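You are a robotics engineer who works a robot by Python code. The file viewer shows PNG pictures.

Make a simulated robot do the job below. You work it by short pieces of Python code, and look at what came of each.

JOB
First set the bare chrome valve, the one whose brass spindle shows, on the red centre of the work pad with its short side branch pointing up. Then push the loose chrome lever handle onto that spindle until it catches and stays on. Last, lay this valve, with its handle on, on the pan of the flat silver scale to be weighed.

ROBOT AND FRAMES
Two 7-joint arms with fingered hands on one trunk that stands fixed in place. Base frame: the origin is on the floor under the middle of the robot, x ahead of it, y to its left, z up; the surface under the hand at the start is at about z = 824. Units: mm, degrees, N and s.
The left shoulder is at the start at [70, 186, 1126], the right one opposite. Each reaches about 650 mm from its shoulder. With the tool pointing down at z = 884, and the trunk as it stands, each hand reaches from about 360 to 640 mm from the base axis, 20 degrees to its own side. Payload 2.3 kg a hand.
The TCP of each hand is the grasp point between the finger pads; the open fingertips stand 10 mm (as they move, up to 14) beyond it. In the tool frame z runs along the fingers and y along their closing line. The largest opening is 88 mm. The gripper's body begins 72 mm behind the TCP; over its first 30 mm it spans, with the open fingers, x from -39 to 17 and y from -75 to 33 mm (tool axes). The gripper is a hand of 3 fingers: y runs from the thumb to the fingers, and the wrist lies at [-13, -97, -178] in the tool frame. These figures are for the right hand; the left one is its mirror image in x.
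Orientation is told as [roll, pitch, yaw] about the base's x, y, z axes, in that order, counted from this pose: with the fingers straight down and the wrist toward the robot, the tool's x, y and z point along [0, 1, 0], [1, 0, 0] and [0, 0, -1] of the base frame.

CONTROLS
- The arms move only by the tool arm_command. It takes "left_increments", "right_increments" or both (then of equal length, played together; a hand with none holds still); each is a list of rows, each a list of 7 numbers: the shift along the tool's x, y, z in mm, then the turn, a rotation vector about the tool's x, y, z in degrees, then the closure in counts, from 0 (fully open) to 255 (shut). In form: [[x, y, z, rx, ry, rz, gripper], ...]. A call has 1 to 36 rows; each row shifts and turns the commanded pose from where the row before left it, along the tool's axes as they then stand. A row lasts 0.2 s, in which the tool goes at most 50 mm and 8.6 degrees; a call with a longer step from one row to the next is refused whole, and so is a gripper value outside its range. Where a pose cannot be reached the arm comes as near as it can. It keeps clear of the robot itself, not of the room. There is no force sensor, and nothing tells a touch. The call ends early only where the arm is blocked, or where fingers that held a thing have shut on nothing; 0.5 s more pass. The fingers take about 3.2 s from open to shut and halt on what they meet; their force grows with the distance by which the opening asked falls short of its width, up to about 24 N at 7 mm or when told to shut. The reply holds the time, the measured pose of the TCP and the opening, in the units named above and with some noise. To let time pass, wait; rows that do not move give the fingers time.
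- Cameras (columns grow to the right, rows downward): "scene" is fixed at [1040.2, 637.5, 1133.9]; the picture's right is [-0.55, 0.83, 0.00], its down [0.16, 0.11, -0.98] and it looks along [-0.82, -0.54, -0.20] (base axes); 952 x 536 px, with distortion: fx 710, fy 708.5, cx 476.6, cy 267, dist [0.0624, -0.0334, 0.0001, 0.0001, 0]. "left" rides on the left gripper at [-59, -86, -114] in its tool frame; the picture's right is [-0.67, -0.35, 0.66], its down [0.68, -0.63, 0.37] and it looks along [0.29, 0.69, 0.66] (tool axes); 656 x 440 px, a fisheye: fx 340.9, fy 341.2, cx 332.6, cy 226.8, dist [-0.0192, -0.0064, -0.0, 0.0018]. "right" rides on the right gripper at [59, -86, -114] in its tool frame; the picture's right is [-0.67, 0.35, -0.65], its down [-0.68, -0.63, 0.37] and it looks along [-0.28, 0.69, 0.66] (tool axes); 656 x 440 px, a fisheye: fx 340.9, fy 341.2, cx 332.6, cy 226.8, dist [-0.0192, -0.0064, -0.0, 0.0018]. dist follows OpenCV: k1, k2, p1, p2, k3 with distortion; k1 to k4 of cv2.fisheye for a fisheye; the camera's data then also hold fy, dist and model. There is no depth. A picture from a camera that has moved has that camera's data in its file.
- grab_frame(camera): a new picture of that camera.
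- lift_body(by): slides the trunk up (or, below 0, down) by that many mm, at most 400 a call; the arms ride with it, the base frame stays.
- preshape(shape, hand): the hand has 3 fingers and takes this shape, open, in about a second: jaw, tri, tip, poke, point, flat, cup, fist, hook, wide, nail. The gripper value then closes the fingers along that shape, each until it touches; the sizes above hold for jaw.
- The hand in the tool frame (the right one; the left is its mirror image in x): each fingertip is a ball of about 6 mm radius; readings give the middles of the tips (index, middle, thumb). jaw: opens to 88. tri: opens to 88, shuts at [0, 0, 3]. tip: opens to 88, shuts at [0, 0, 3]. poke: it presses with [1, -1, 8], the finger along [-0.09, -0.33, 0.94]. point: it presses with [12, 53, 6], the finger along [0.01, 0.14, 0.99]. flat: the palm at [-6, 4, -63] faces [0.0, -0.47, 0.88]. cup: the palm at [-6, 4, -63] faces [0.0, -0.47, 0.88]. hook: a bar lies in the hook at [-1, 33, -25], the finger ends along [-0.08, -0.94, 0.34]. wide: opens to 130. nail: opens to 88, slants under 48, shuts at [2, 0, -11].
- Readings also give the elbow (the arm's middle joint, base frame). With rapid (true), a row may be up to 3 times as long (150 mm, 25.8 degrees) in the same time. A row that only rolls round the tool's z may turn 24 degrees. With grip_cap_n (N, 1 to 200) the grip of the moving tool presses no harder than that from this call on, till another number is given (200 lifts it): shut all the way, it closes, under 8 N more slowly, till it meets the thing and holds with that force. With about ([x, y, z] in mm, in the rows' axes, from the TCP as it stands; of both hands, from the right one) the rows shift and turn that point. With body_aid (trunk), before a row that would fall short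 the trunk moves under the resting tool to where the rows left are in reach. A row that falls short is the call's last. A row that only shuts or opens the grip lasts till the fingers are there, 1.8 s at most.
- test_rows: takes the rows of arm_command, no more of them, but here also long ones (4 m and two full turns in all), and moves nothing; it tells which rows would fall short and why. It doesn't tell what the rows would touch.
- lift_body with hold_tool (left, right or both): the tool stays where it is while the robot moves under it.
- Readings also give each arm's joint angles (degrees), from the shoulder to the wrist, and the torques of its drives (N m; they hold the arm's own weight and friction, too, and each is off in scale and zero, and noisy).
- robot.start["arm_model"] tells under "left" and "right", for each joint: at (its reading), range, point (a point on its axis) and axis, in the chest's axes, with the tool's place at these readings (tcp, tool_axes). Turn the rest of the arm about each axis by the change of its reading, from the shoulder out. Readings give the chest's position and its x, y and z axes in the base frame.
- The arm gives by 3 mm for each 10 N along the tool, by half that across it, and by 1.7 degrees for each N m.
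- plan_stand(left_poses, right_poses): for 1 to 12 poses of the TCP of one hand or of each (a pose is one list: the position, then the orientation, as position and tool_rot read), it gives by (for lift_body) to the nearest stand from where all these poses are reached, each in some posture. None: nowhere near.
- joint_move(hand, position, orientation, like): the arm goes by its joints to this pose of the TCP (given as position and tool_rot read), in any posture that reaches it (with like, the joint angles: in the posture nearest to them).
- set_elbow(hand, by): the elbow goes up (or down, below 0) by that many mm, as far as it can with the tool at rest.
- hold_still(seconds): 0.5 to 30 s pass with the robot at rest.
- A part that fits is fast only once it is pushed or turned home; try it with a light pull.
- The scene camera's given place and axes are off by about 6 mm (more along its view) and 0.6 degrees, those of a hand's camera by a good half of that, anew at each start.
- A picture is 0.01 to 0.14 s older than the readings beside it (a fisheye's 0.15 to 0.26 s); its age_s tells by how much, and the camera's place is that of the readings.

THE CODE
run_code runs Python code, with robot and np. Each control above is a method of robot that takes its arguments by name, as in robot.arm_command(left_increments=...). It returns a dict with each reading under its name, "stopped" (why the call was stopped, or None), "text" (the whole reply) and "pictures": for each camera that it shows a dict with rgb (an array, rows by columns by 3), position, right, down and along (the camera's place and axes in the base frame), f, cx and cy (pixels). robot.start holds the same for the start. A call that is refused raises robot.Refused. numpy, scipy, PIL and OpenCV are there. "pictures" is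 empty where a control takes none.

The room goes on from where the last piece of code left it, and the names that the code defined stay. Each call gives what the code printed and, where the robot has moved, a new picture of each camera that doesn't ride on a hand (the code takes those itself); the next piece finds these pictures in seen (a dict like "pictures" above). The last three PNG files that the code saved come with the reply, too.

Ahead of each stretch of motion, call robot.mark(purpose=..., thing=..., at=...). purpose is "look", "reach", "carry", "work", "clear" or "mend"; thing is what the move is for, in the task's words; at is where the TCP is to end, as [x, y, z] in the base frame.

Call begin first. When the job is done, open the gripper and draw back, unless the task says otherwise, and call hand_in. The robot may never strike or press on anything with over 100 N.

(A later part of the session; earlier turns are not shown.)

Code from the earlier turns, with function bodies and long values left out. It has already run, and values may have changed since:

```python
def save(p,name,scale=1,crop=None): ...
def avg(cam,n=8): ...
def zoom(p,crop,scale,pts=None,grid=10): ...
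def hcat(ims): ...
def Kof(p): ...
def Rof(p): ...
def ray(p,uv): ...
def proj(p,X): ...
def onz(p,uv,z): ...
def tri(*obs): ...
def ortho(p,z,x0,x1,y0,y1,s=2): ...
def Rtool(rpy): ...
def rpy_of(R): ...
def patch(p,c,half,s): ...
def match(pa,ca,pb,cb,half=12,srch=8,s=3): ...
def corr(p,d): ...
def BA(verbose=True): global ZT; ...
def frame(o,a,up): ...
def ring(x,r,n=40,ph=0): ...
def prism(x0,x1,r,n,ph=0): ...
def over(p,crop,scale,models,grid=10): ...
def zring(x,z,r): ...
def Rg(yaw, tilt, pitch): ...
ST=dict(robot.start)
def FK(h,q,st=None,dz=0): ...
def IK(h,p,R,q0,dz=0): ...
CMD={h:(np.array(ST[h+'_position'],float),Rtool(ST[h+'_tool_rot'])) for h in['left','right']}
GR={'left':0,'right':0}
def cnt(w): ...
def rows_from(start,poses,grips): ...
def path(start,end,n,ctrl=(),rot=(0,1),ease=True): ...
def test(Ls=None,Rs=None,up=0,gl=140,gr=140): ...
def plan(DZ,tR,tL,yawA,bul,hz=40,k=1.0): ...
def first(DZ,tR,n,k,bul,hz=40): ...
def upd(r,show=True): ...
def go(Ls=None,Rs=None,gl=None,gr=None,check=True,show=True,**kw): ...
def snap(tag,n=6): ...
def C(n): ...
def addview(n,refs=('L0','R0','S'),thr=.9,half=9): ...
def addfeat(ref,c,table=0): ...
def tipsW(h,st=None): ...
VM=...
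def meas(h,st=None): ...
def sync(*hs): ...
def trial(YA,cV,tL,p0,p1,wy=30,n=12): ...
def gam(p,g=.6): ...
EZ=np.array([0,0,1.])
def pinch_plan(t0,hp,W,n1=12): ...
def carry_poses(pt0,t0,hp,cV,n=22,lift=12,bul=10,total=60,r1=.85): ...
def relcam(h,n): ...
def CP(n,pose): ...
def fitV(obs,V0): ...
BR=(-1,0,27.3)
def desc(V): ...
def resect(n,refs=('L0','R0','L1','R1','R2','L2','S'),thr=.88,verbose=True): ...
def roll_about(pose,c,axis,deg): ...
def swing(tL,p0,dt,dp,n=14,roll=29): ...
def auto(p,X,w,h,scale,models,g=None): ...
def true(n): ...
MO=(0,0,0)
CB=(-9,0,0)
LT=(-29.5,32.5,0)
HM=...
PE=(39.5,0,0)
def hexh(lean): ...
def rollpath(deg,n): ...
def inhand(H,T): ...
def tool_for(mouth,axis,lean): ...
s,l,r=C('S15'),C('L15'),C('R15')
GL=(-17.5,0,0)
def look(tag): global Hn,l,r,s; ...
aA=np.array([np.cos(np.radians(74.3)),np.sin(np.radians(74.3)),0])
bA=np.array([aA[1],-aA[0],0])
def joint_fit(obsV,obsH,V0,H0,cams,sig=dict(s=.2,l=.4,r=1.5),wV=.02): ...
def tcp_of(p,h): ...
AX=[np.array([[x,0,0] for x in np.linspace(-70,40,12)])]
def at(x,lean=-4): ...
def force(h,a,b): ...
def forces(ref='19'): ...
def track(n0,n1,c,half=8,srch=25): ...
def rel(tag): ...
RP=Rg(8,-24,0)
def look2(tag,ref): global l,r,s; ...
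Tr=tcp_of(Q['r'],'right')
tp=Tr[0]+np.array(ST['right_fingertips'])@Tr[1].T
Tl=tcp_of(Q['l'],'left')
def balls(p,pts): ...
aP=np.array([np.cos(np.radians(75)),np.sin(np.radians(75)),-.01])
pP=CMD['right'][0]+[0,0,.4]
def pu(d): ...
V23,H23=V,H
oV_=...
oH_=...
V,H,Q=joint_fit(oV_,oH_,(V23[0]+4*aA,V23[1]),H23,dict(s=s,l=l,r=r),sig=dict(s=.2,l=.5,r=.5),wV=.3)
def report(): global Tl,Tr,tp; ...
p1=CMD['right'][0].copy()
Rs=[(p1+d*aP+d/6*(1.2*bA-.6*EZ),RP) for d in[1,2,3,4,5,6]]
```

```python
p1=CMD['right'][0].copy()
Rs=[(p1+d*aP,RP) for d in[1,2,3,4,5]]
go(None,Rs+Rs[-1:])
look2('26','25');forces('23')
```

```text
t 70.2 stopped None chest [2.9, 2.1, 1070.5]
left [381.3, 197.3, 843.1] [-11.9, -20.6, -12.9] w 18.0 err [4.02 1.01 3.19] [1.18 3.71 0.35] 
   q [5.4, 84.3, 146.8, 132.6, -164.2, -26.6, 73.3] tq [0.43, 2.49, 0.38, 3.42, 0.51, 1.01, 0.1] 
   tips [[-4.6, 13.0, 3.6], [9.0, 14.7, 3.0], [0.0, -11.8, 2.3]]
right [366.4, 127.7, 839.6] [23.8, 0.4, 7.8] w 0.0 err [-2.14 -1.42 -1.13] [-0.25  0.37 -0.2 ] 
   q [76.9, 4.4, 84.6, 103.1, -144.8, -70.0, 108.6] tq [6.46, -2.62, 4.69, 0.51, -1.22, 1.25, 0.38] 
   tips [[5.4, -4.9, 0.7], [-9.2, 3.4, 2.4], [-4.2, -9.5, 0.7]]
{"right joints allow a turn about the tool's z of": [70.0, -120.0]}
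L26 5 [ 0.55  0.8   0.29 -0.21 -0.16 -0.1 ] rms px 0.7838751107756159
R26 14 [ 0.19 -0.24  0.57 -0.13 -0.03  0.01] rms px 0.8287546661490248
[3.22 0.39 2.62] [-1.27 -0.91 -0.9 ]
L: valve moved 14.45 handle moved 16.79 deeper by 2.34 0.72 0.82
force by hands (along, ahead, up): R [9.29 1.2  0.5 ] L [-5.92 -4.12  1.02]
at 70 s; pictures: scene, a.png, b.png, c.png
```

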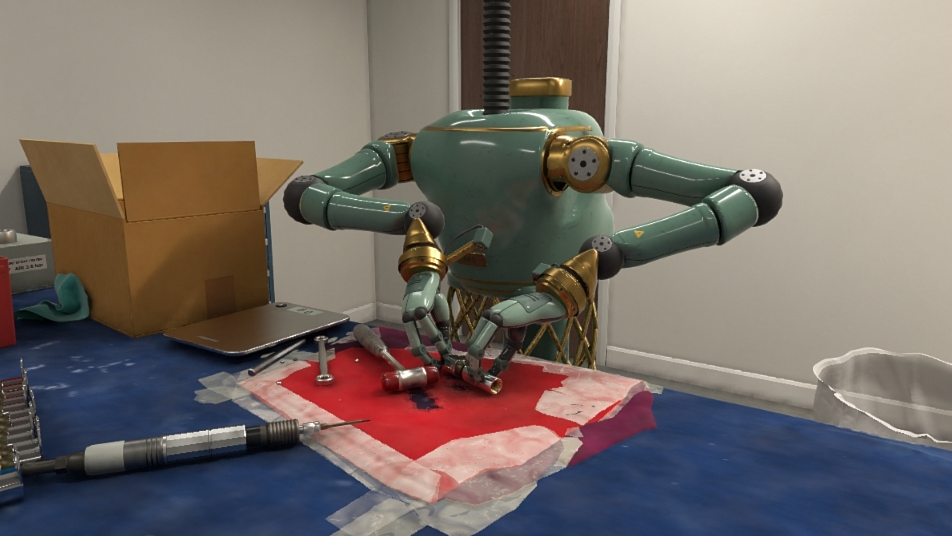

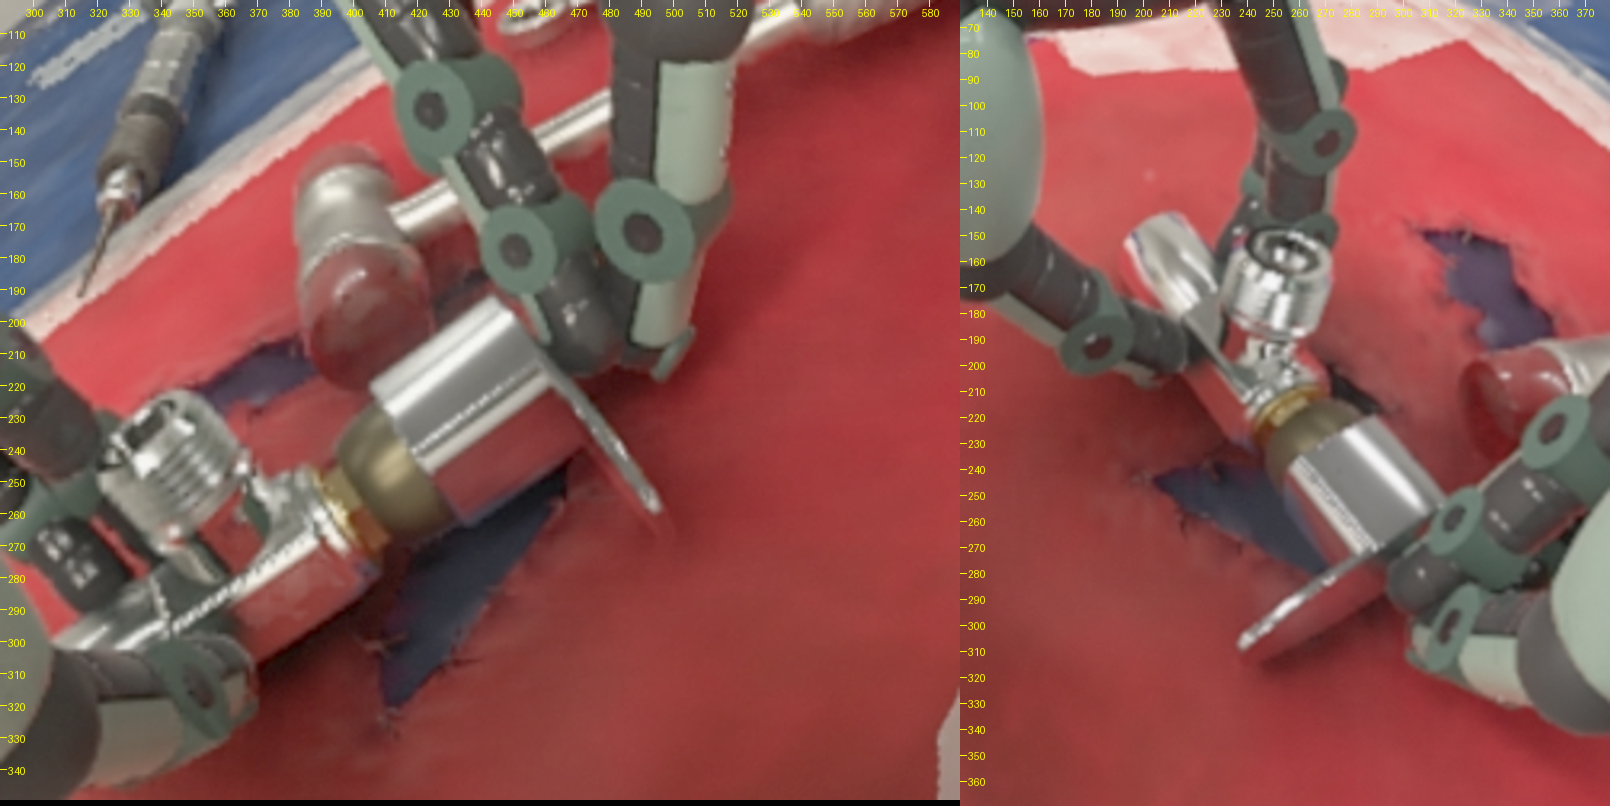

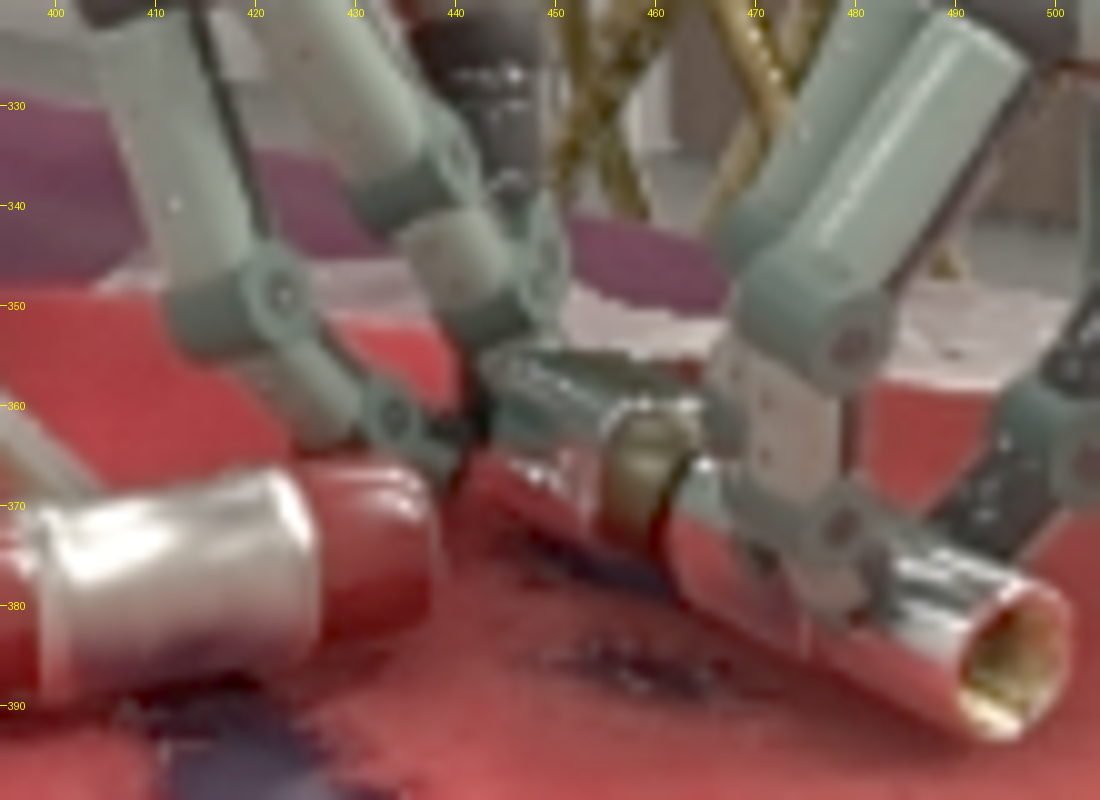

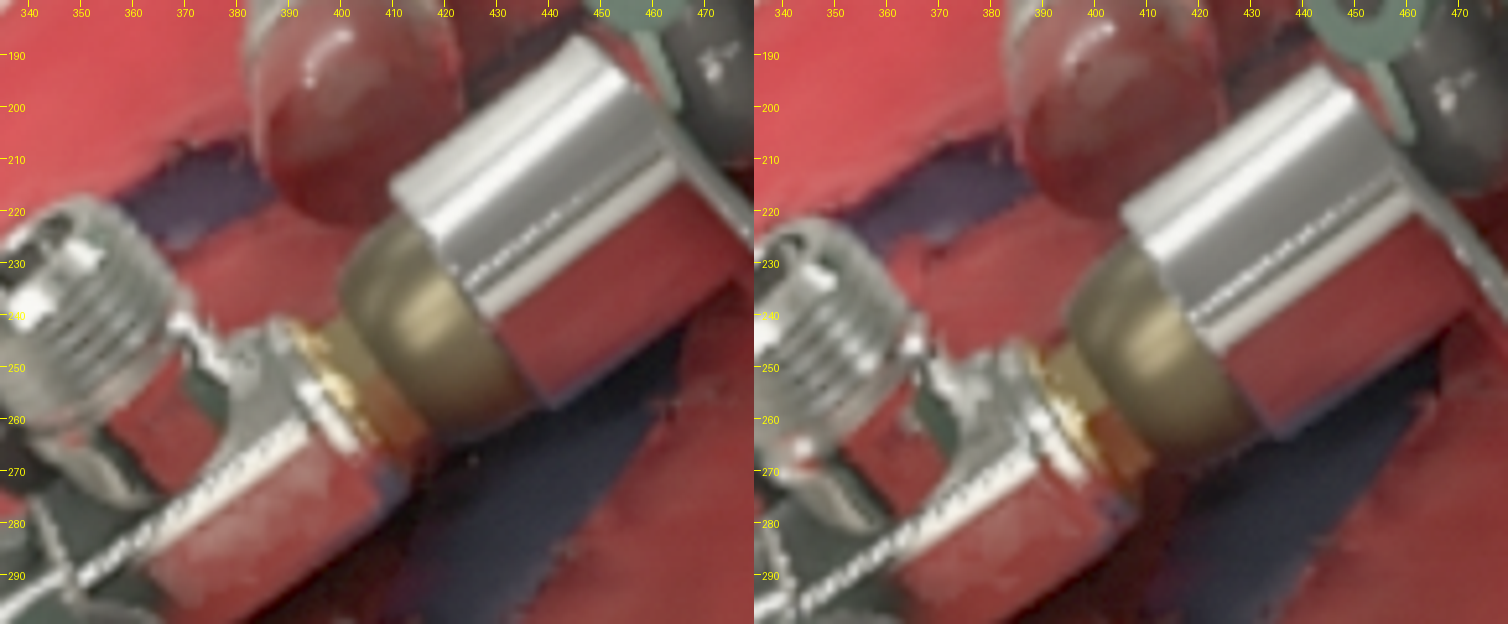

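```python
oN=V[0]+8.0*aA;oN[2]=838.0   # valve centre once unloaded
off=np.array([2.0,-1.0,1.5])
p1=CMD['right'][0].copy()
L0=CMD['left'];Ls=[L0]*2
for i in range(1,8):
    u=i/7;d=24*(.5*u+.5*(3*u*u-2*u**3))
    p,R=roll_about(L0,oN-off,aA,d);Ls.append((p+bA*np.radians(d)*10-EZ*.6*u,R))
Ls+=[Ls[-1]]*2
oF=oN+4.3*bA;oF[2]=836.5
RB=Rg(2,7,-2);cI=np.array([-5,19.5,3.]);eB=(oF+(39.5+6+8)*aA+1.5*EZ-RB@cI,RB)
Ls+=path(Ls[-1],eB,10,[Ls[-1][0]+25*aA+4*EZ,eB[0]+18*bA+8*aA+4*EZ],rot=(.3,1));Ls+=Ls[-1:]*2
for p,R in Ls[8:]:
    print(np.array([(p+R@t-oF)@np.array([aA,bA,EZ]).T for t in([-5,21,3],[9,21,3],[0,-22,2])]).ravel().round(1),rpy_of(R))
Rs=path(CMD['right'],(p1-8*aP,RP),3)
Rs+=path(Rs[-1],(p1-8*aP+5*bA-2.5*EZ,RP),7);Rs+=Rs[-1:]*(len(Ls)-len(Rs))
gl=[255]*9+[cnt(30)]*8+[cnt(27)]*(len(Ls)-17)
print(test(Ls,Rs,gl=200,gr=255))
```

```text
[  7.2  15.2   3.   20.9  14.6   0.3  10.5 -28.    2.7] [-11.19  -0.5  -13.35]
[  7.2  15.2   3.   20.9  14.6   0.3  10.5 -28.    2.7] [-11.19  -0.5  -13.35]
[  7.2  15.2   3.   20.9  14.6   0.3  10.5 -28.    2.7] [-11.19  -0.5  -13.35]
[ 12.   15.2   3.7  25.7  14.7   1.   15.3 -28.    3.4] [-11.19  -0.5  -13.35]
[ 18.4  15.3   4.5  32.1  14.8   1.7  21.7 -27.8   4.1] [-11.19  -0.5  -13.35]
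[ 25.8  15.5   5.   39.5  14.9   2.3  29.1 -27.7   4.7] [-11.19  -0.5  -13.35]
[ 33.9  15.5   5.3  47.6  14.6   2.7  36.  -27.7   4.9] [-10.72  -0.61 -11.68]
[ 41.7  15.1   5.2  55.4  13.5   2.8  41.7 -28.2   4.7] [-9.96 -0.81 -8.95]
[ 47.9  13.8   4.7  61.5  11.6   2.5  45.9 -29.4   4.1] [-9.2  -1.05 -6.23]
[ 52.1  11.5   4.   65.7   8.6   1.9  48.1 -31.6   3.3] [-8.5  -1.32 -3.65]
[ 54.2   8.3   3.1  67.7   4.9   1.2  48.5 -34.7   2.2] [-7.87 -1.58 -1.32]
[ 54.6   4.6   2.3  67.9   0.8   0.5  47.4 -38.    1.2] [-7.36 -1.82  0.6 ]
[ 54.    1.4   1.6  67.2  -2.7  -0.2  45.7 -41.1   0.4] [-7. -2.  2.]
[ 54.    1.4   1.6  67.2  -2.7  -0.2  45.7 -41.1   0.4] [-7. -2.  2.]
[ 54.    1.4   1.6  67.2  -2.7  -0.2  45.7 -41.1   0.4] [-7. -2.  2.]
every row is in reach
at 70 s; pictures: scene
```

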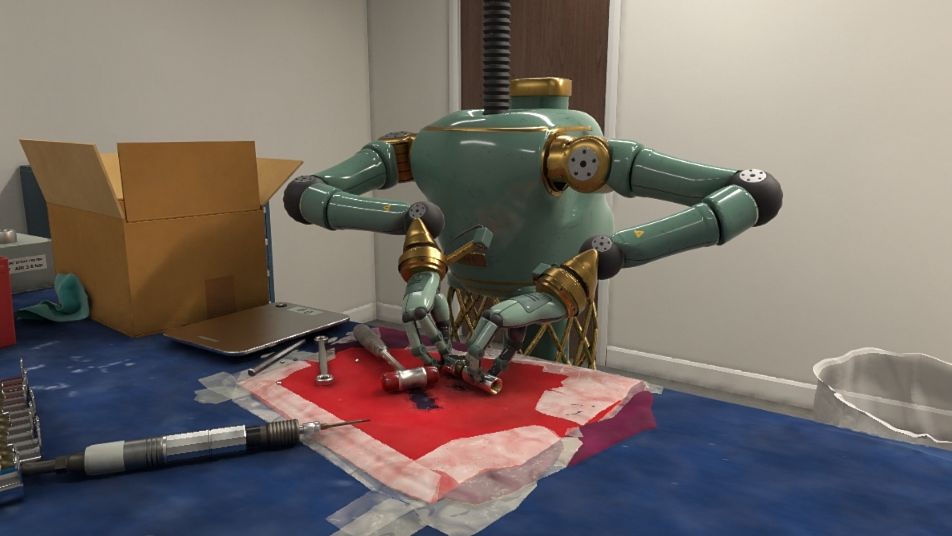

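```python
Ls=Ls[:11]+path(Ls[10],eB,10,[Ls[10][0]+25*aA+4*EZ+4*bA,eB[0]+20*bA+8*aA+4*EZ],rot=(.3,1));Ls+=Ls[-1:]*2
robot.mark(purpose='mend',thing='valve: left finger behind its pipe as a backstop, after it slid in the grip',at=[float(v) for v in eB[0]])
go(Ls,Rs,gl,255)
snap('27',3);resect('L27');resect('R27')
s,l,r=C('S27'),C('L27'),C('R27');print(true('L27')[0]-CMD['left'][0],true('R27')[0]-CMD['right'][0])
zoom(gam(l),(280,110,600,350),4.5).save('a.png');zoom(gam(r),(160,80,380,340),4.2).save('b.png');zoom(gam(s),(410,320,530,410),10).save('c.png')
```

```text
t 75.5 stopped None chest [4.4, 3.4, 1070.9]
left [381.2, 238.0, 840.4] [-5.8, 1.3, 1.9] w 28.4 err [0.72 0.21 0.71] [ 1.09  3.34 -0.09] 
   q [47.0, 77.9, 122.5, 128.4, -129.4, -62.0, 59.5] tq [4.14, 2.02, 2.82, 0.48, -0.11, 0.17, -0.05] 
   tips [[-5.2, 18.9, 3.3], [9.2, 18.8, 3.4], [0.4, -19.7, 2.3]]
right [370.9, 120.9, 838.2] [23.9, -0.1, 7.7] w 0.0 err [-0.39  0.86 -0.11] [-0.09 -0.11 -0.3 ] 
   q [76.8, 6.5, 84.2, 104.4, -145.4, -69.1, 108.6] tq [5.1, -0.7, 2.51, 0.58, -0.21, 0.06, 0.02] 
   tips [[5.0, 2.4, 3.4], [-9.2, 3.4, 2.4], [-1.7, -5.1, 2.0]]
{"left joints allow a turn about the tool's z of": [200.0, -130.0], "right joints allow a turn about the tool's z of": [70.0, -130.0]}
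L27 9 [ 0.42 -0.47  0.06 -0.06 -0.06 -0.07] rms px 0.36599253954844213
R27 16 [-0.74 -0.66  0.58 -0.1  -0.09  0.07] rms px 0.4314287736326265
[ 0.9  -0.76  1.3 ] [0.31 0.86 0.32]
at 76 s; pictures: scene, a.png, b.png, c.png
```

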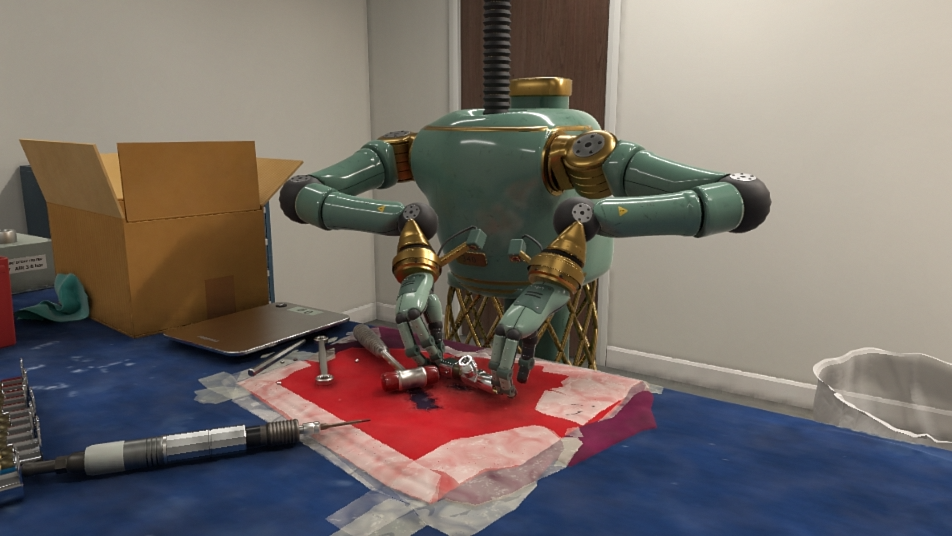

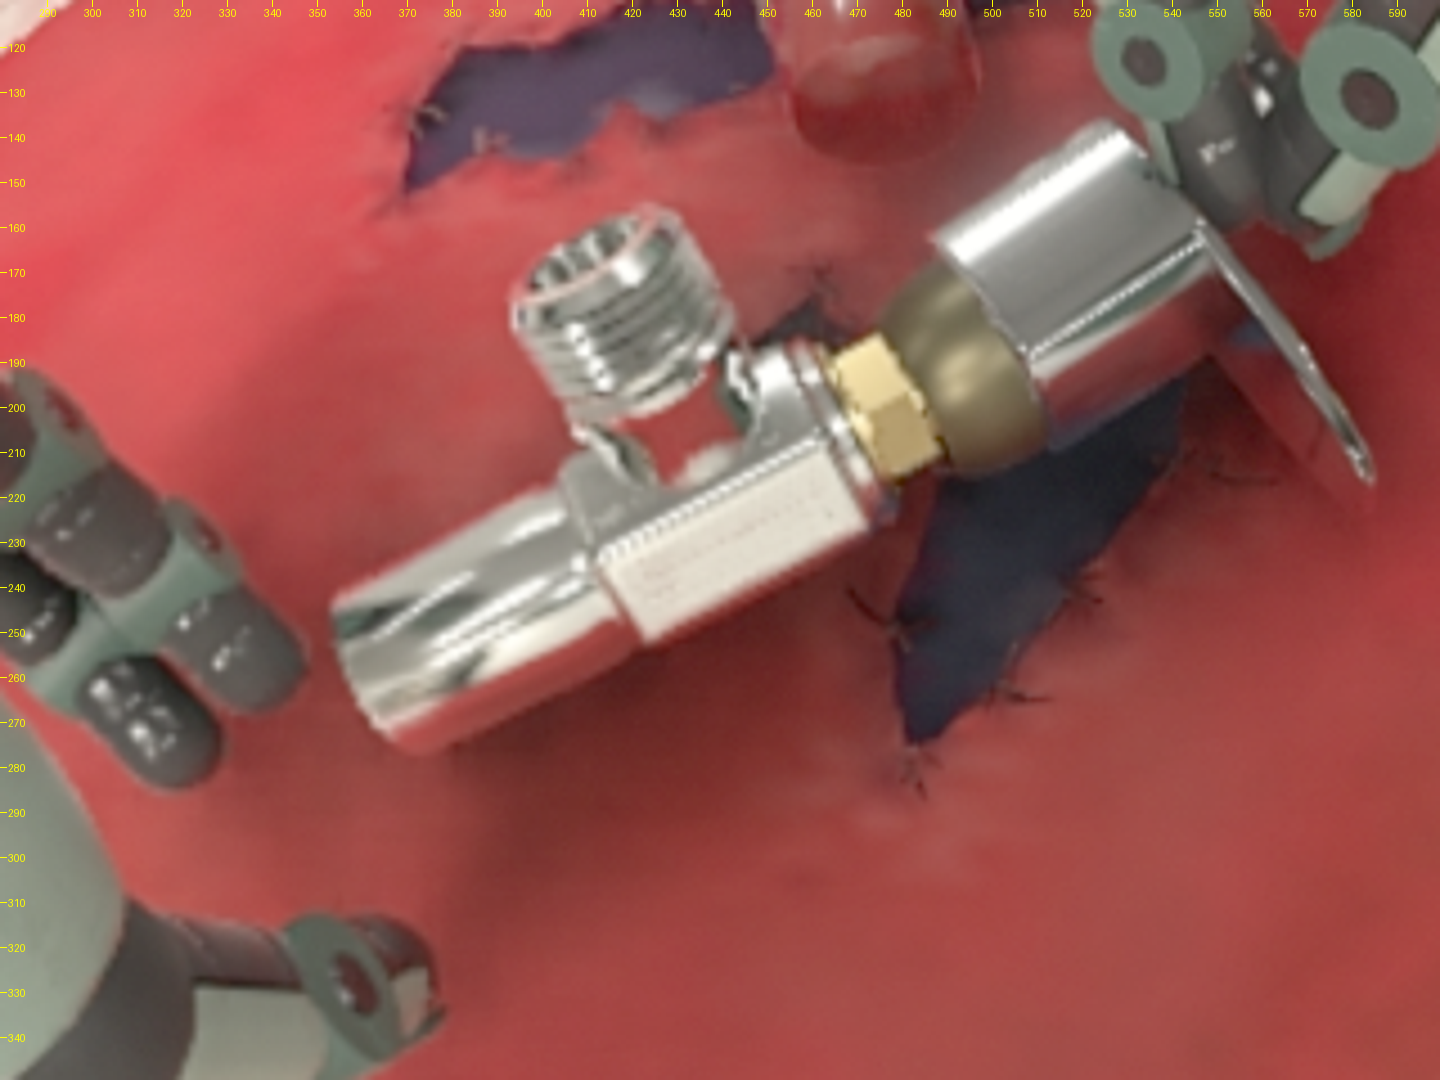

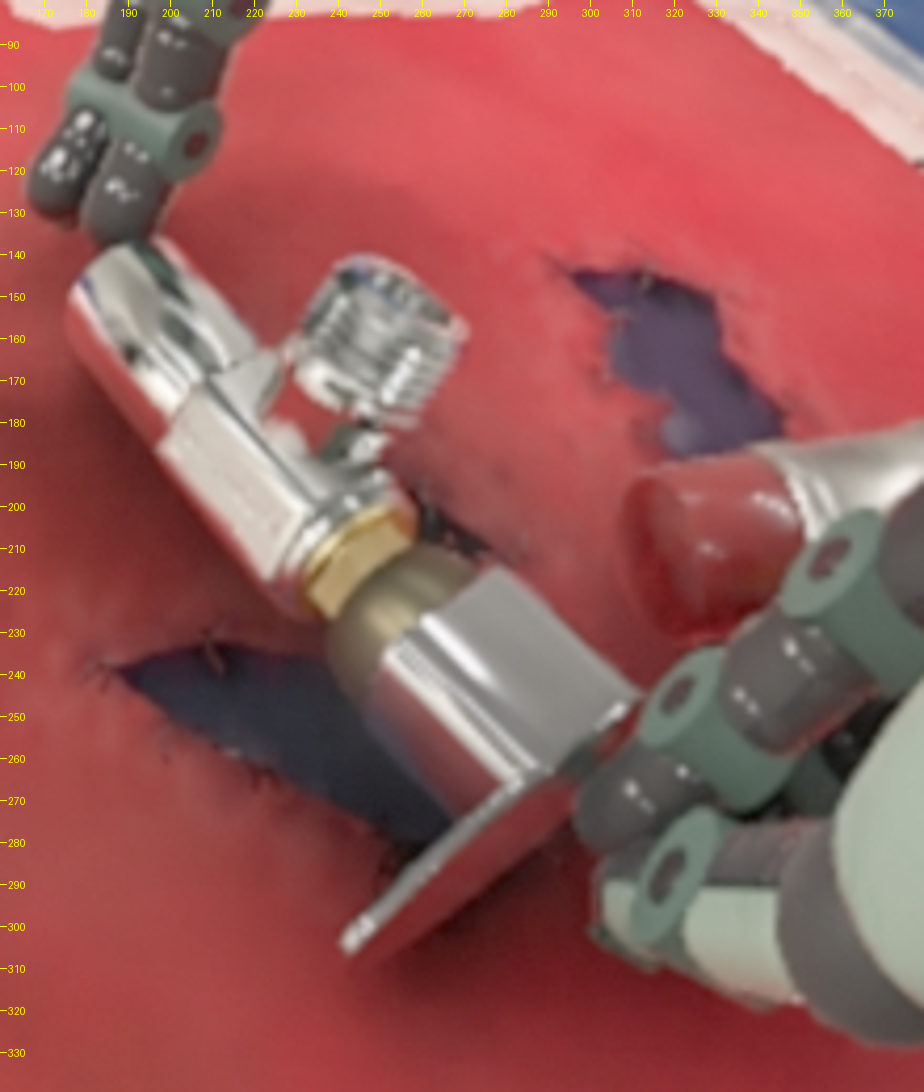

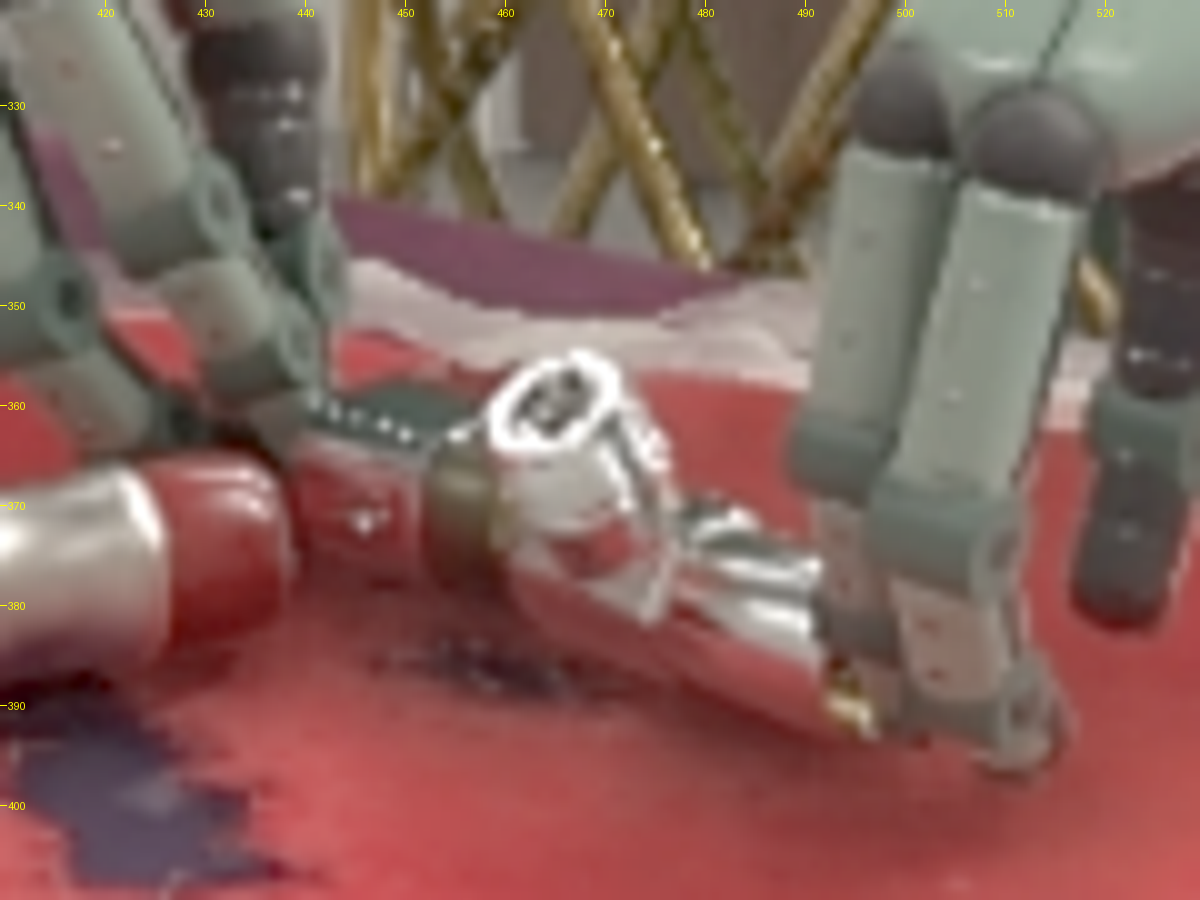

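```python
oV_=[('r',BR,(258,149),1.5),('l',BR,(409.5,167.5),1),('s',BR,(465,359.5),.5),('l',GL,(477.5,200),1.5),('r',GL,(246,215),2),('l',PE,(362.5,260),1.5),('r',PE,(187,145),1.5)]
oH_=[('l',MO,(485,198.5),1.2),('l',CB,(502,188),1.5),('l',LT,(584,219),2),('r',LT,(243,308),2),('r',(-9,-8.5,8.5),(278,213.5),1.2),('l',(-9,-8.5,8.5),(486,161.5),1.2),('r',(-30,-8.5,8.5),(312.5,244),1.5),('l',(-30,-8.5,8.5),(524,136),1.2),('s',(-30,-8.5,8.5),(440,360.5),1),('s',(-9,-8.5,8.5),(451,364.7),1),('r',(-9,8.5,8.5),(250,237),2),('r',(-29,8.5,8.5),(284,269),2)]
V,H,Q=joint_fit(oV_,oH_,frame(oF,aA,.5*bA+.866*EZ),frame(oF-21*aA,aA,EZ),dict(s=s,l=l,r=r),sig=dict(s=.2,l=.5,r=.5),wV=np.array([.1,.1,.5,1,.5,.1]));desc(V);desc(H)
report()
li=tri((Q['l'],(335,256)),(Q['r'],(188,128.5)));print('left index',li,(li[0]-V[0])@V[1])
lm=tri((Q['l'],(317,273.5)),(Q['r'],(174.5,123)),(Q['s'],(511,391)));print('left middle',lm,(lm[0]-V[0])@V[1])
ri=tri((Q['l'],(551,152)),(Q['r'],(308,273.5)));print('right index',ri,(ri[0]-H[0])@H[1])
tl=Tl[0]+np.array(ST['left_fingertips'])@Tl[1].T
over(gam(Q['l']),(285,110,600,330),4.5,[(V,VM+AX),(H,HM)]+balls(Q['l'],tp)+balls(Q['l'],tl)).save('a.png');hcat([over(gam(Q['r']),(160,100,375,345),3.6,[(V,VM+AX),(H,HM)]+balls(Q['r'],tp)+balls(Q['r'],tl)),over(gam(Q['s']),(415,330,530,405),7,[(V,VM),(H,HM)]+balls(Q['s'],tp)+balls(Q['s'],tl))]).save('b.png')
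```

```text
res [-1.2  0.1  0.4 -1.2  0.1 -0.3 -1.8  0.7  0.1  0.2  0.2 -0.1  0.3  1.6 -0.6 -0.2 -0.6 -0.9 -0.5  0.2  0.6  1.   0.3  0.9  0.8  1.1 -0.2 -0.1  0.8
  0.3  0.4  0.1  1.8 -0.3  0.9 -1.   0.5 -1.9] cam [ 0.08 -0.03  0.01 -0.15 -0.14  0.14  0.33  0.34  0.22]
o [382.51 184.87 837.43] heading 76.7 elev 0.4 lean 30.7
o [376.95 163.82 836.5 ] heading 82.4 elev -0.1 lean -5.1
mouth in valve frame [-21.77   0.11  -0.95] back in valve frame [-52.12  -2.34   0.84]
[0.44 0.42 0.06]
tips in handle frame [[-37.3   -1.33   0.6 ]
 [-49.94  -5.35  -4.67]
 [-45.73   4.25  -0.33]] 
 [[-58.76  -3.61   2.51]
 [-70.94 -10.95   1.32]
 [-67.7   -0.33  -1.  ]]
left tips in valve frame [[ 50.2   -5.83   3.45]
 [ 63.97  -3.36   0.05]
 [ 45.64  28.19 -15.1 ]]
left index (array([401.18, 233.59, 840.72]), [[0.2, 0.3], [0.2, -0.2]]) [51.72 -4.55  6.05]
left middle (array([401.35, 246.73, 838.3 ]), [[1.0, 0.3], [-0.1, -1.0], [-0.1, 0.1]]) [64.53 -3.38  2.44]
right index (array([371.47, 127.23, 837.68]), [[-0.3, -0.6], [-0.5, 0.5]]) [-36.99   0.52   1.16]
at 76 s; pictures: a.png, b.png
```

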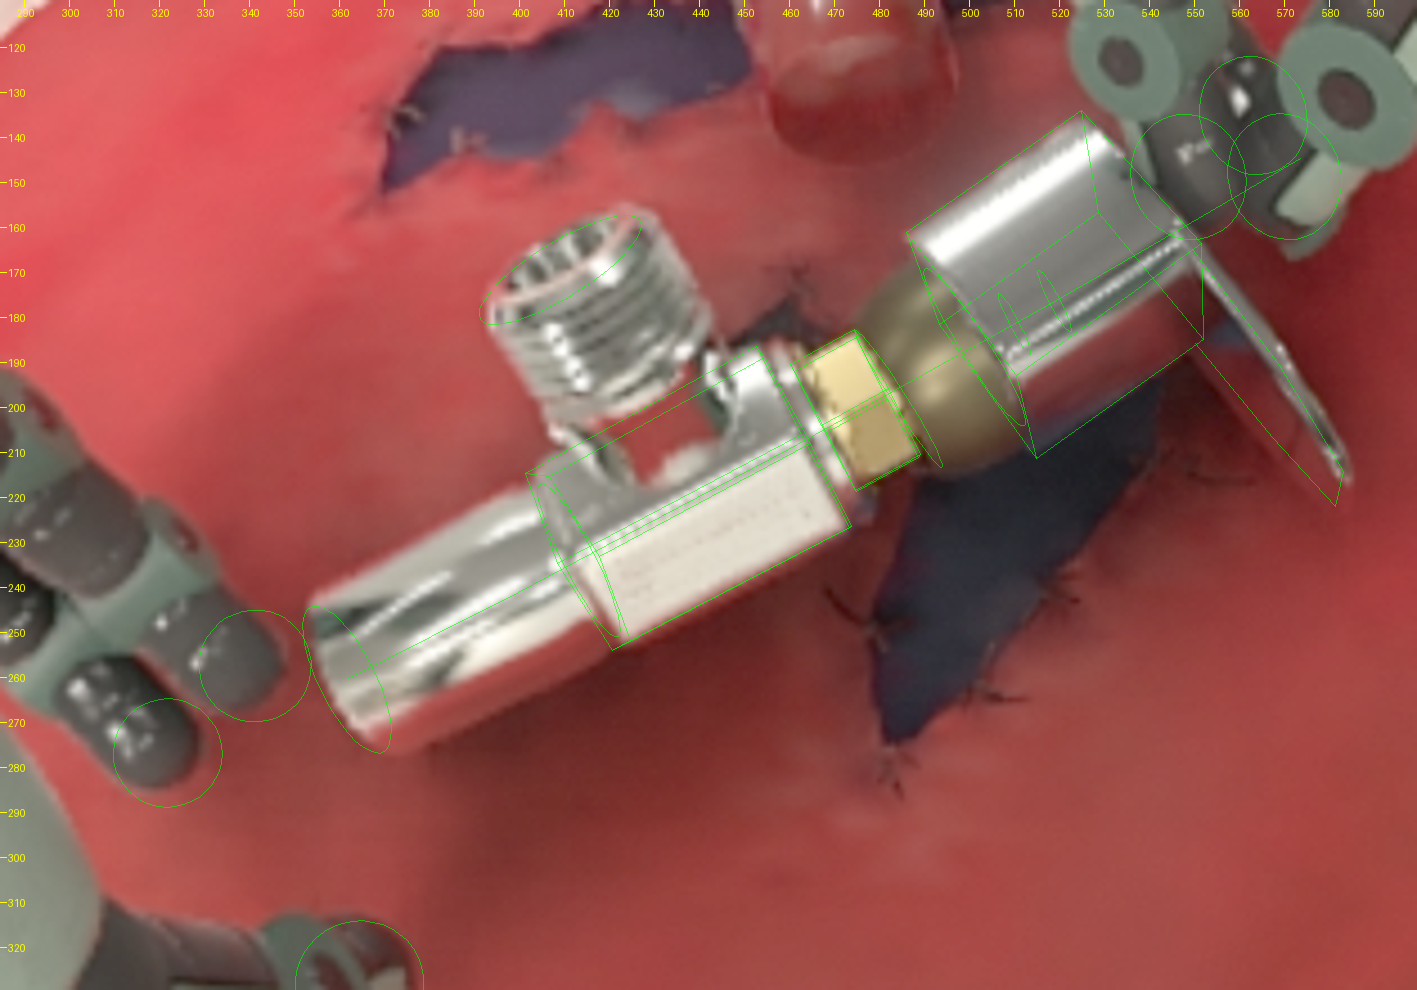

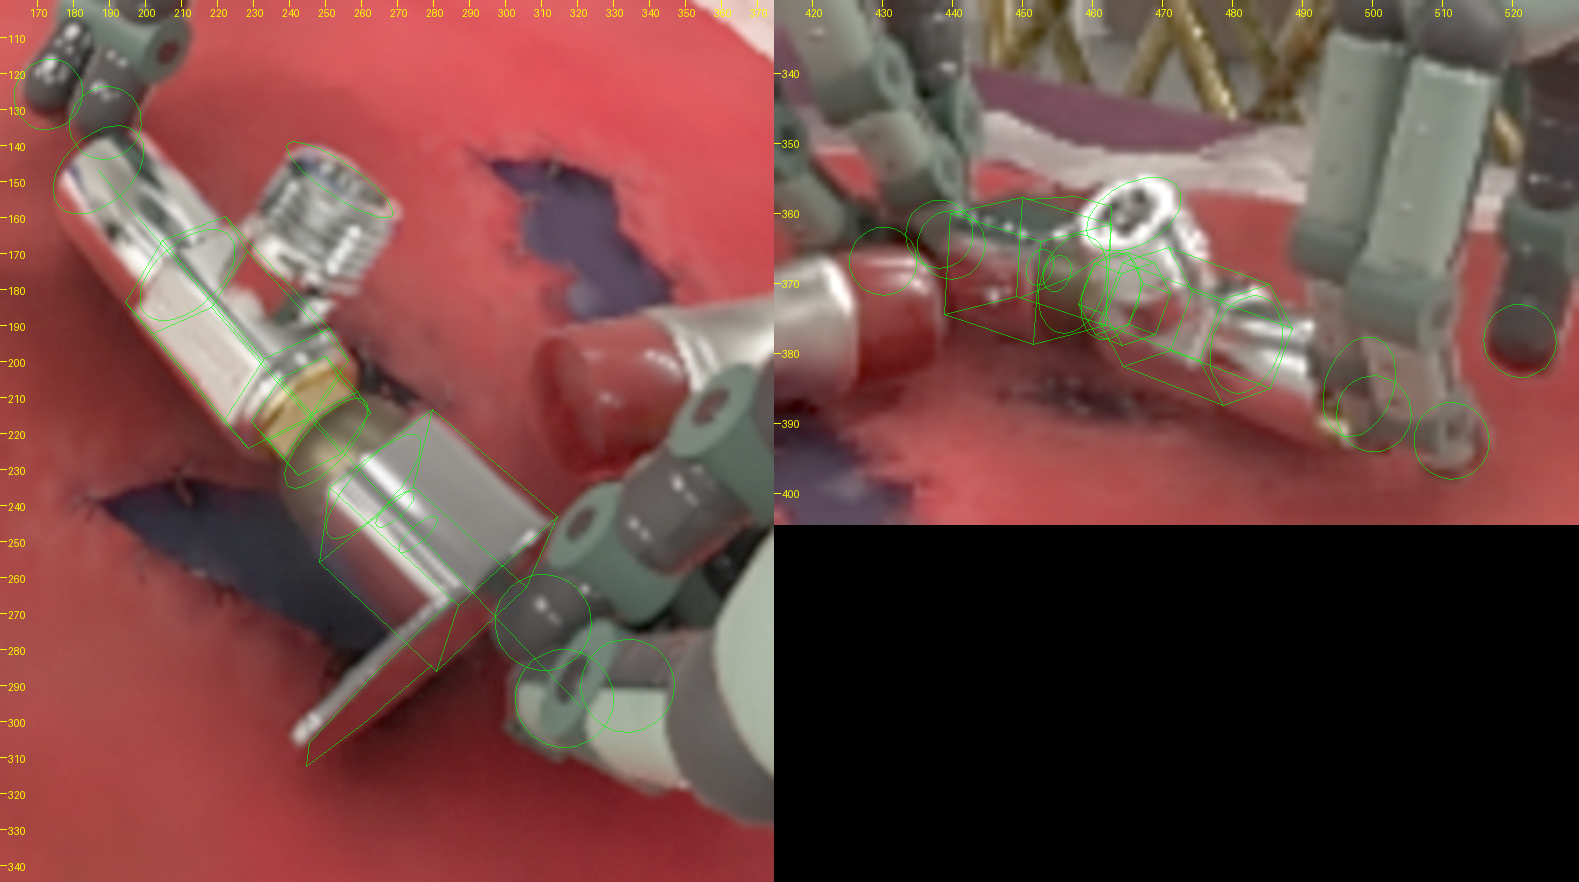

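```python
CMD['left']=(Tl[0],meas('left')[1]);CMD['right']=(Tr[0],meas('right')[1])
V27,H27=V,H
aQ=V[1][:,0].copy();aQ[2]=0;aQ/=np.linalg.norm(aQ);bQ=np.array([aQ[1],-aQ[0],0]);oQ=V[0].copy();oQ[2]=836.9
cI=CMD['left'][1].T@(.5*(li[0]+tl[0])-CMD['left'][0]);cR=CMD['right'][1].T@(.5*(ri[0]+tp[0])-CMD['right'][0]);print(cI,cR)
RB=Rg(-7,5,-2);RP=Rg(-5,-14,-6)
def lp(x):return (oQ+x*aQ+.3*EZ-RB@cI,RB)
def rp(x):return (oQ+x*aQ+1.8*bQ-RP@cR,RP)
Ls=path(CMD['left'],lp(47),5,[lp(51)[0]]);Rs=path(CMD['right'],rp(-59.5),5,[rp(-61.5)[0]])
Ls+=[lp(x) for x in[46,45.2,44.5,44,43.5,43]];Rs+=[rp(x) for x in[-58.5,-57.5,-56.5,-55.5,-54.5,-53.5]]
robot.mark(purpose='work',thing='push the lever handle home on the spindle until it catches',at=[float(v) for v in rp(-47)[0]])
go(Ls+Ls[-1:],Rs+Rs[-1:])
def look3(tag):
    global s,l,r
    snap(tag,3);resect('L'+tag);resect('R'+tag)
    s,l,r=C('S'+tag),C('L'+tag),C('R'+tag);print(true('L'+tag)[0]-CMD['left'][0],true('R'+tag)[0]-CMD['right'][0])
    zoom(gam(l),(280,90,600,330),4.5).save('a.png');hcat([zoom(gam(r),(140,90,380,340),3.4),zoom(gam(s),(410,320,530,410),6)]).save('b.png')
look3('28');forces('27')
```

```text
[-4.68 19.16  1.82] [5.44 1.52 3.39]
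t 78.4 stopped None chest [3.5, 3.2, 1070.3]
left [373.6, 235.8, 838.7] [-4.8, -1.7, -6.6] w 26.9 err [-0.3   1.96  0.77] [0.23 0.27 0.41] 
   q [45.3, 82.5, 120.5, 130.4, -130.2, -52.4, 52.9] tq [3.13, 0.58, 2.32, 2.11, 0.39, 0.69, 0.05] 
   tips [[-4.5, 19.9, 4.6], [9.2, 18.8, 3.4], [0.4, -19.7, 2.3]]
right [370.4, 126.2, 838.8] [14.0, -5.7, -4.9] w 0.0 err [ 0.66 -0.26  0.1 ] [0.03 0.3  0.1 ] 
   q [80.3, -8.8, 79.9, 97.1, -145.2, -89.2, 119.7] tq [4.89, -1.39, 3.21, 0.46, -0.76, 0.58, 0.15] 
   tips [[5.8, 1.4, 2.8], [-9.0, 4.2, 3.4], [-1.7, -5.1, 2.0]]
{"left joints allow a turn about the tool's z of": [200.0, -120.0], "right joints allow a turn about the tool's z of": [30.0, -150.0]}
L28 8 [ 0.51 -0.81  0.92 -0.    0.02 -0.  ] rms px 0.431616859928317
R28 9 [ 1.28 -0.16  0.35 -0.12 -0.02  0.04] rms px 1.1088921174680344
[-0.92  1.7   0.21] [ 0.33 -0.07 -0.14]
force by hands (along, ahead, up): R [ 4.22  0.9  -0.15] L [-4.26 -0.03 -0.66]
at 78 s; pictures: scene, a.png, b.png
```

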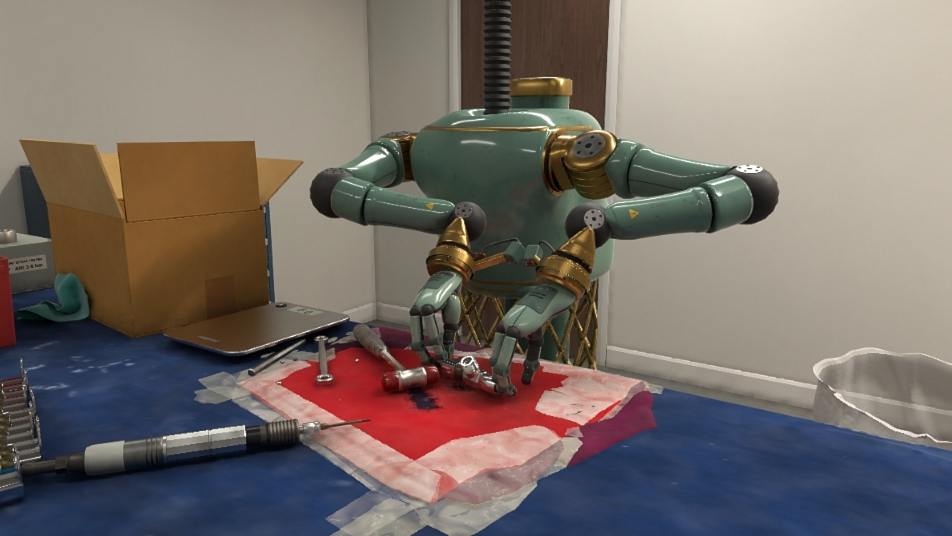

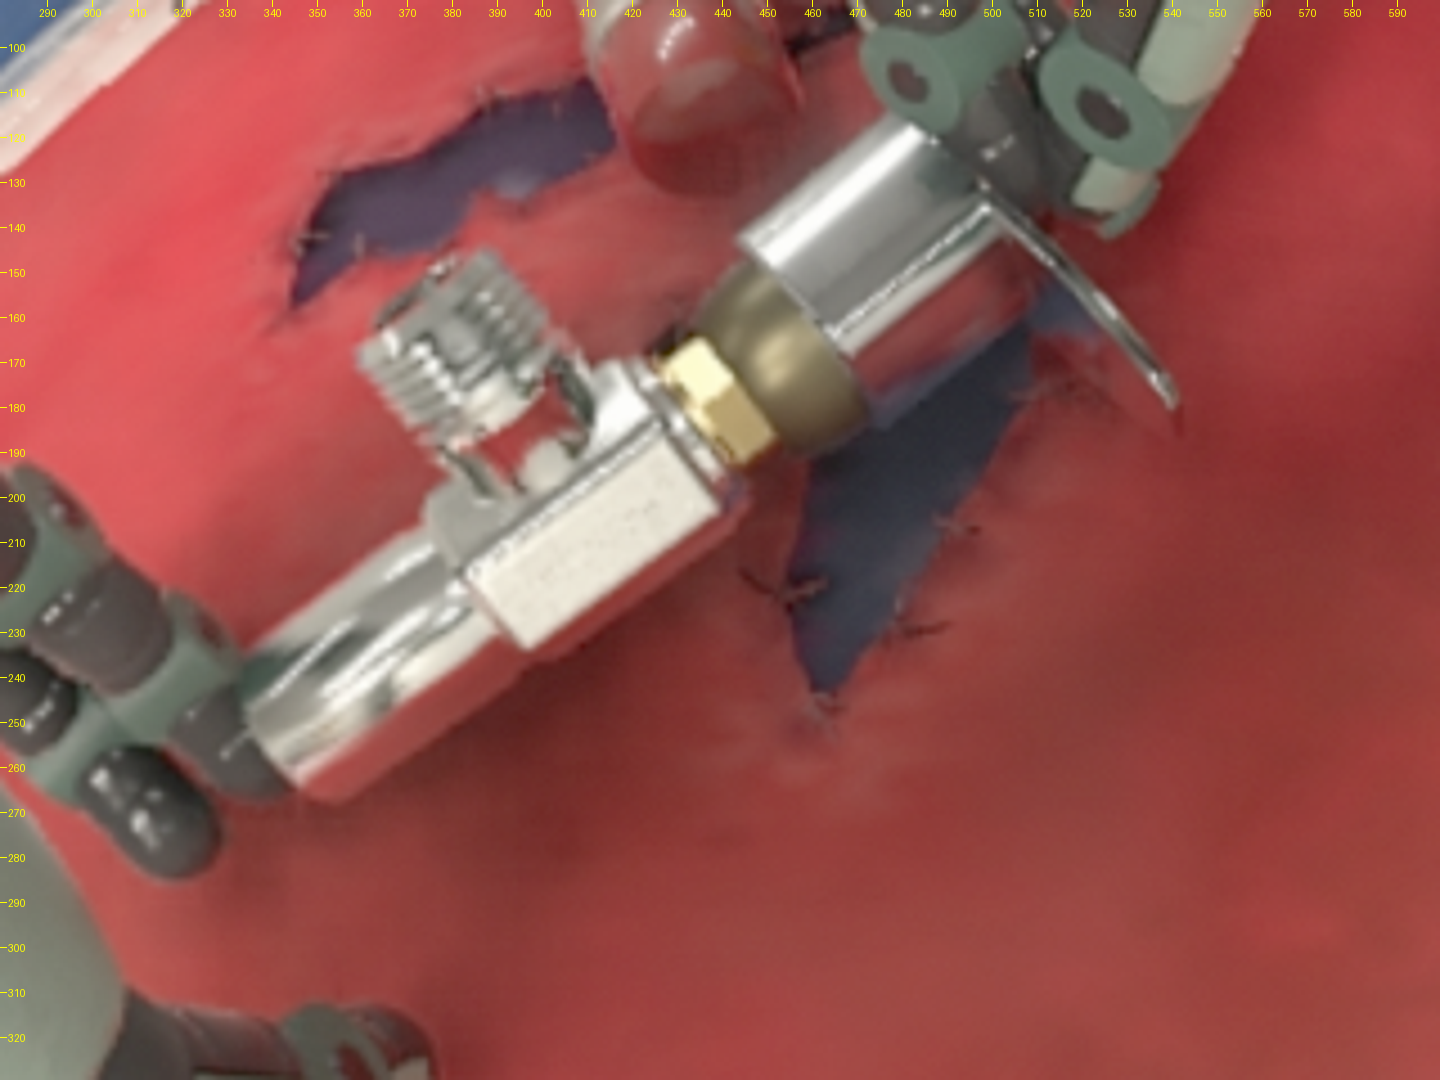

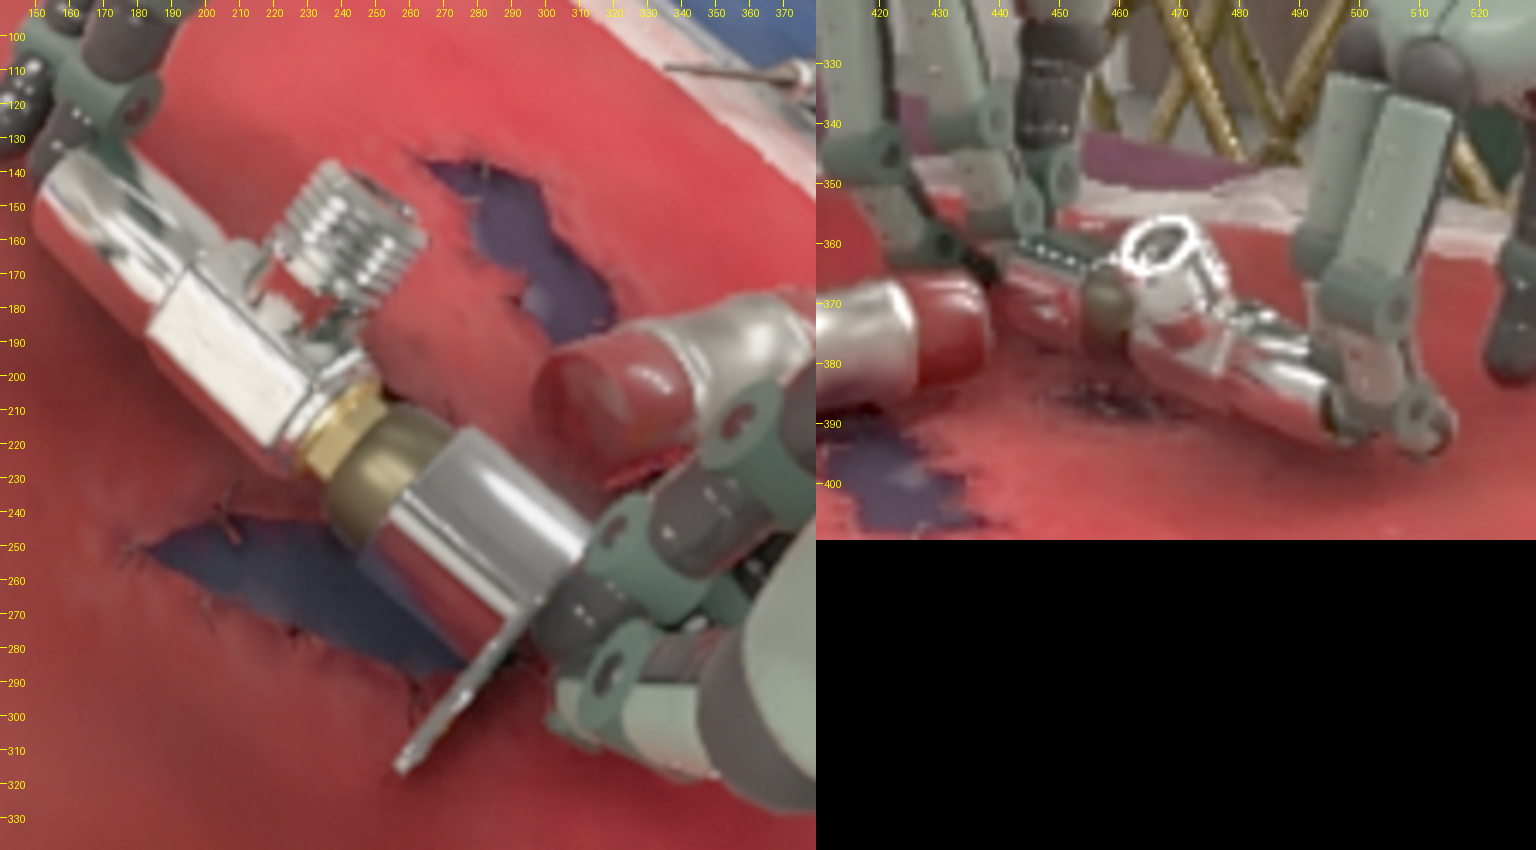

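```python
print(test([lp(43-d) for d in np.arange(1,11.)],[rp(-53.5+d) for d in np.arange(1,11.)],gl=GR['left'],gr=255))
ds=np.linspace(0,4,7)[1:]
Ls=[lp(43-d) for d in ds];Rs=[rp(-53.5+d) for d in ds]
go(Ls+Ls[-1:],Rs+Rs[-1:])
def rel2(tag):
    u=(proj(C('L28'),oQ-19*aQ)-proj(C('L28'),oQ-20*aQ))[0]
    v,q1=track('L28','L'+tag,(430,194),9);h,q2=track('L28','L'+tag,(458,160),12)
    print('L: valve moved',round(v@u/(u@u),2),'handle moved',round(h@u/(u@u),2),'deeper by',round((h-v)@u/(u@u),2),q1,q2)
    hcat([zoom(gam(C(n)),(370,120,500,230),5.5) for n in('L28','L'+tag)]).save('c.png')
look3('29');forces('27');rel2('29')
```

```text
every row is in reach
t 80.0 stopped None chest [3.3, 3.0, 1071.8]
left [374.6, 233.4, 838.5] [-4.6, -1.8, -6.3] w 26.9 err [1.61 3.45 0.57] [0.42 0.15 0.71] 
   q [45.4, 81.9, 120.4, 130.6, -131.0, -53.2, 53.7] tq [2.45, -1.66, 1.86, 4.35, 1.32, 1.78, 0.09] 
   tips [[-3.9, 20.1, 4.2], [9.2, 18.8, 3.4], [0.4, -19.7, 2.3]]
right [369.6, 127.4, 838.1] [13.7, -5.7, -5.1] w 0.0 err [-1.06 -2.95 -0.6 ] [-0.27  0.33 -0.13] 
   q [80.2, -9.5, 79.8, 95.9, -145.1, -89.1, 119.5] tq [4.95, -4.42, 4.33, 0.79, -1.3, 1.88, 0.36] 
   tips [[4.2, -1.7, 1.4], [-9.4, 2.8, 2.4], [-1.9, -5.9, 2.6]]
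{"left joints allow a turn about the tool's z of": [200.0, -120.0], "right joints allow a turn about the tool's z of": [30.0, -140.0]}
L29 8 [-0.68  1.17 -0.74  0.02 -0.07 -0.02] rms px 0.39937158580827525
R29 8 [ 1.68 -0.3   1.3  -0.11 -0.05  0.01] rms px 0.3779993145372966
[0.42 3.81 0.34] [ 1.1  -3.15 -1.2 ]
force by hands (along, ahead, up): R [11.86 -0.12 -0.82] L [-11.29   0.38  -0.94]
L: valve moved 0.85 handle moved 2.14 deeper by 1.29 0.98 0.77
at 80 s; pictures: scene, a.png, b.png, c.png
```

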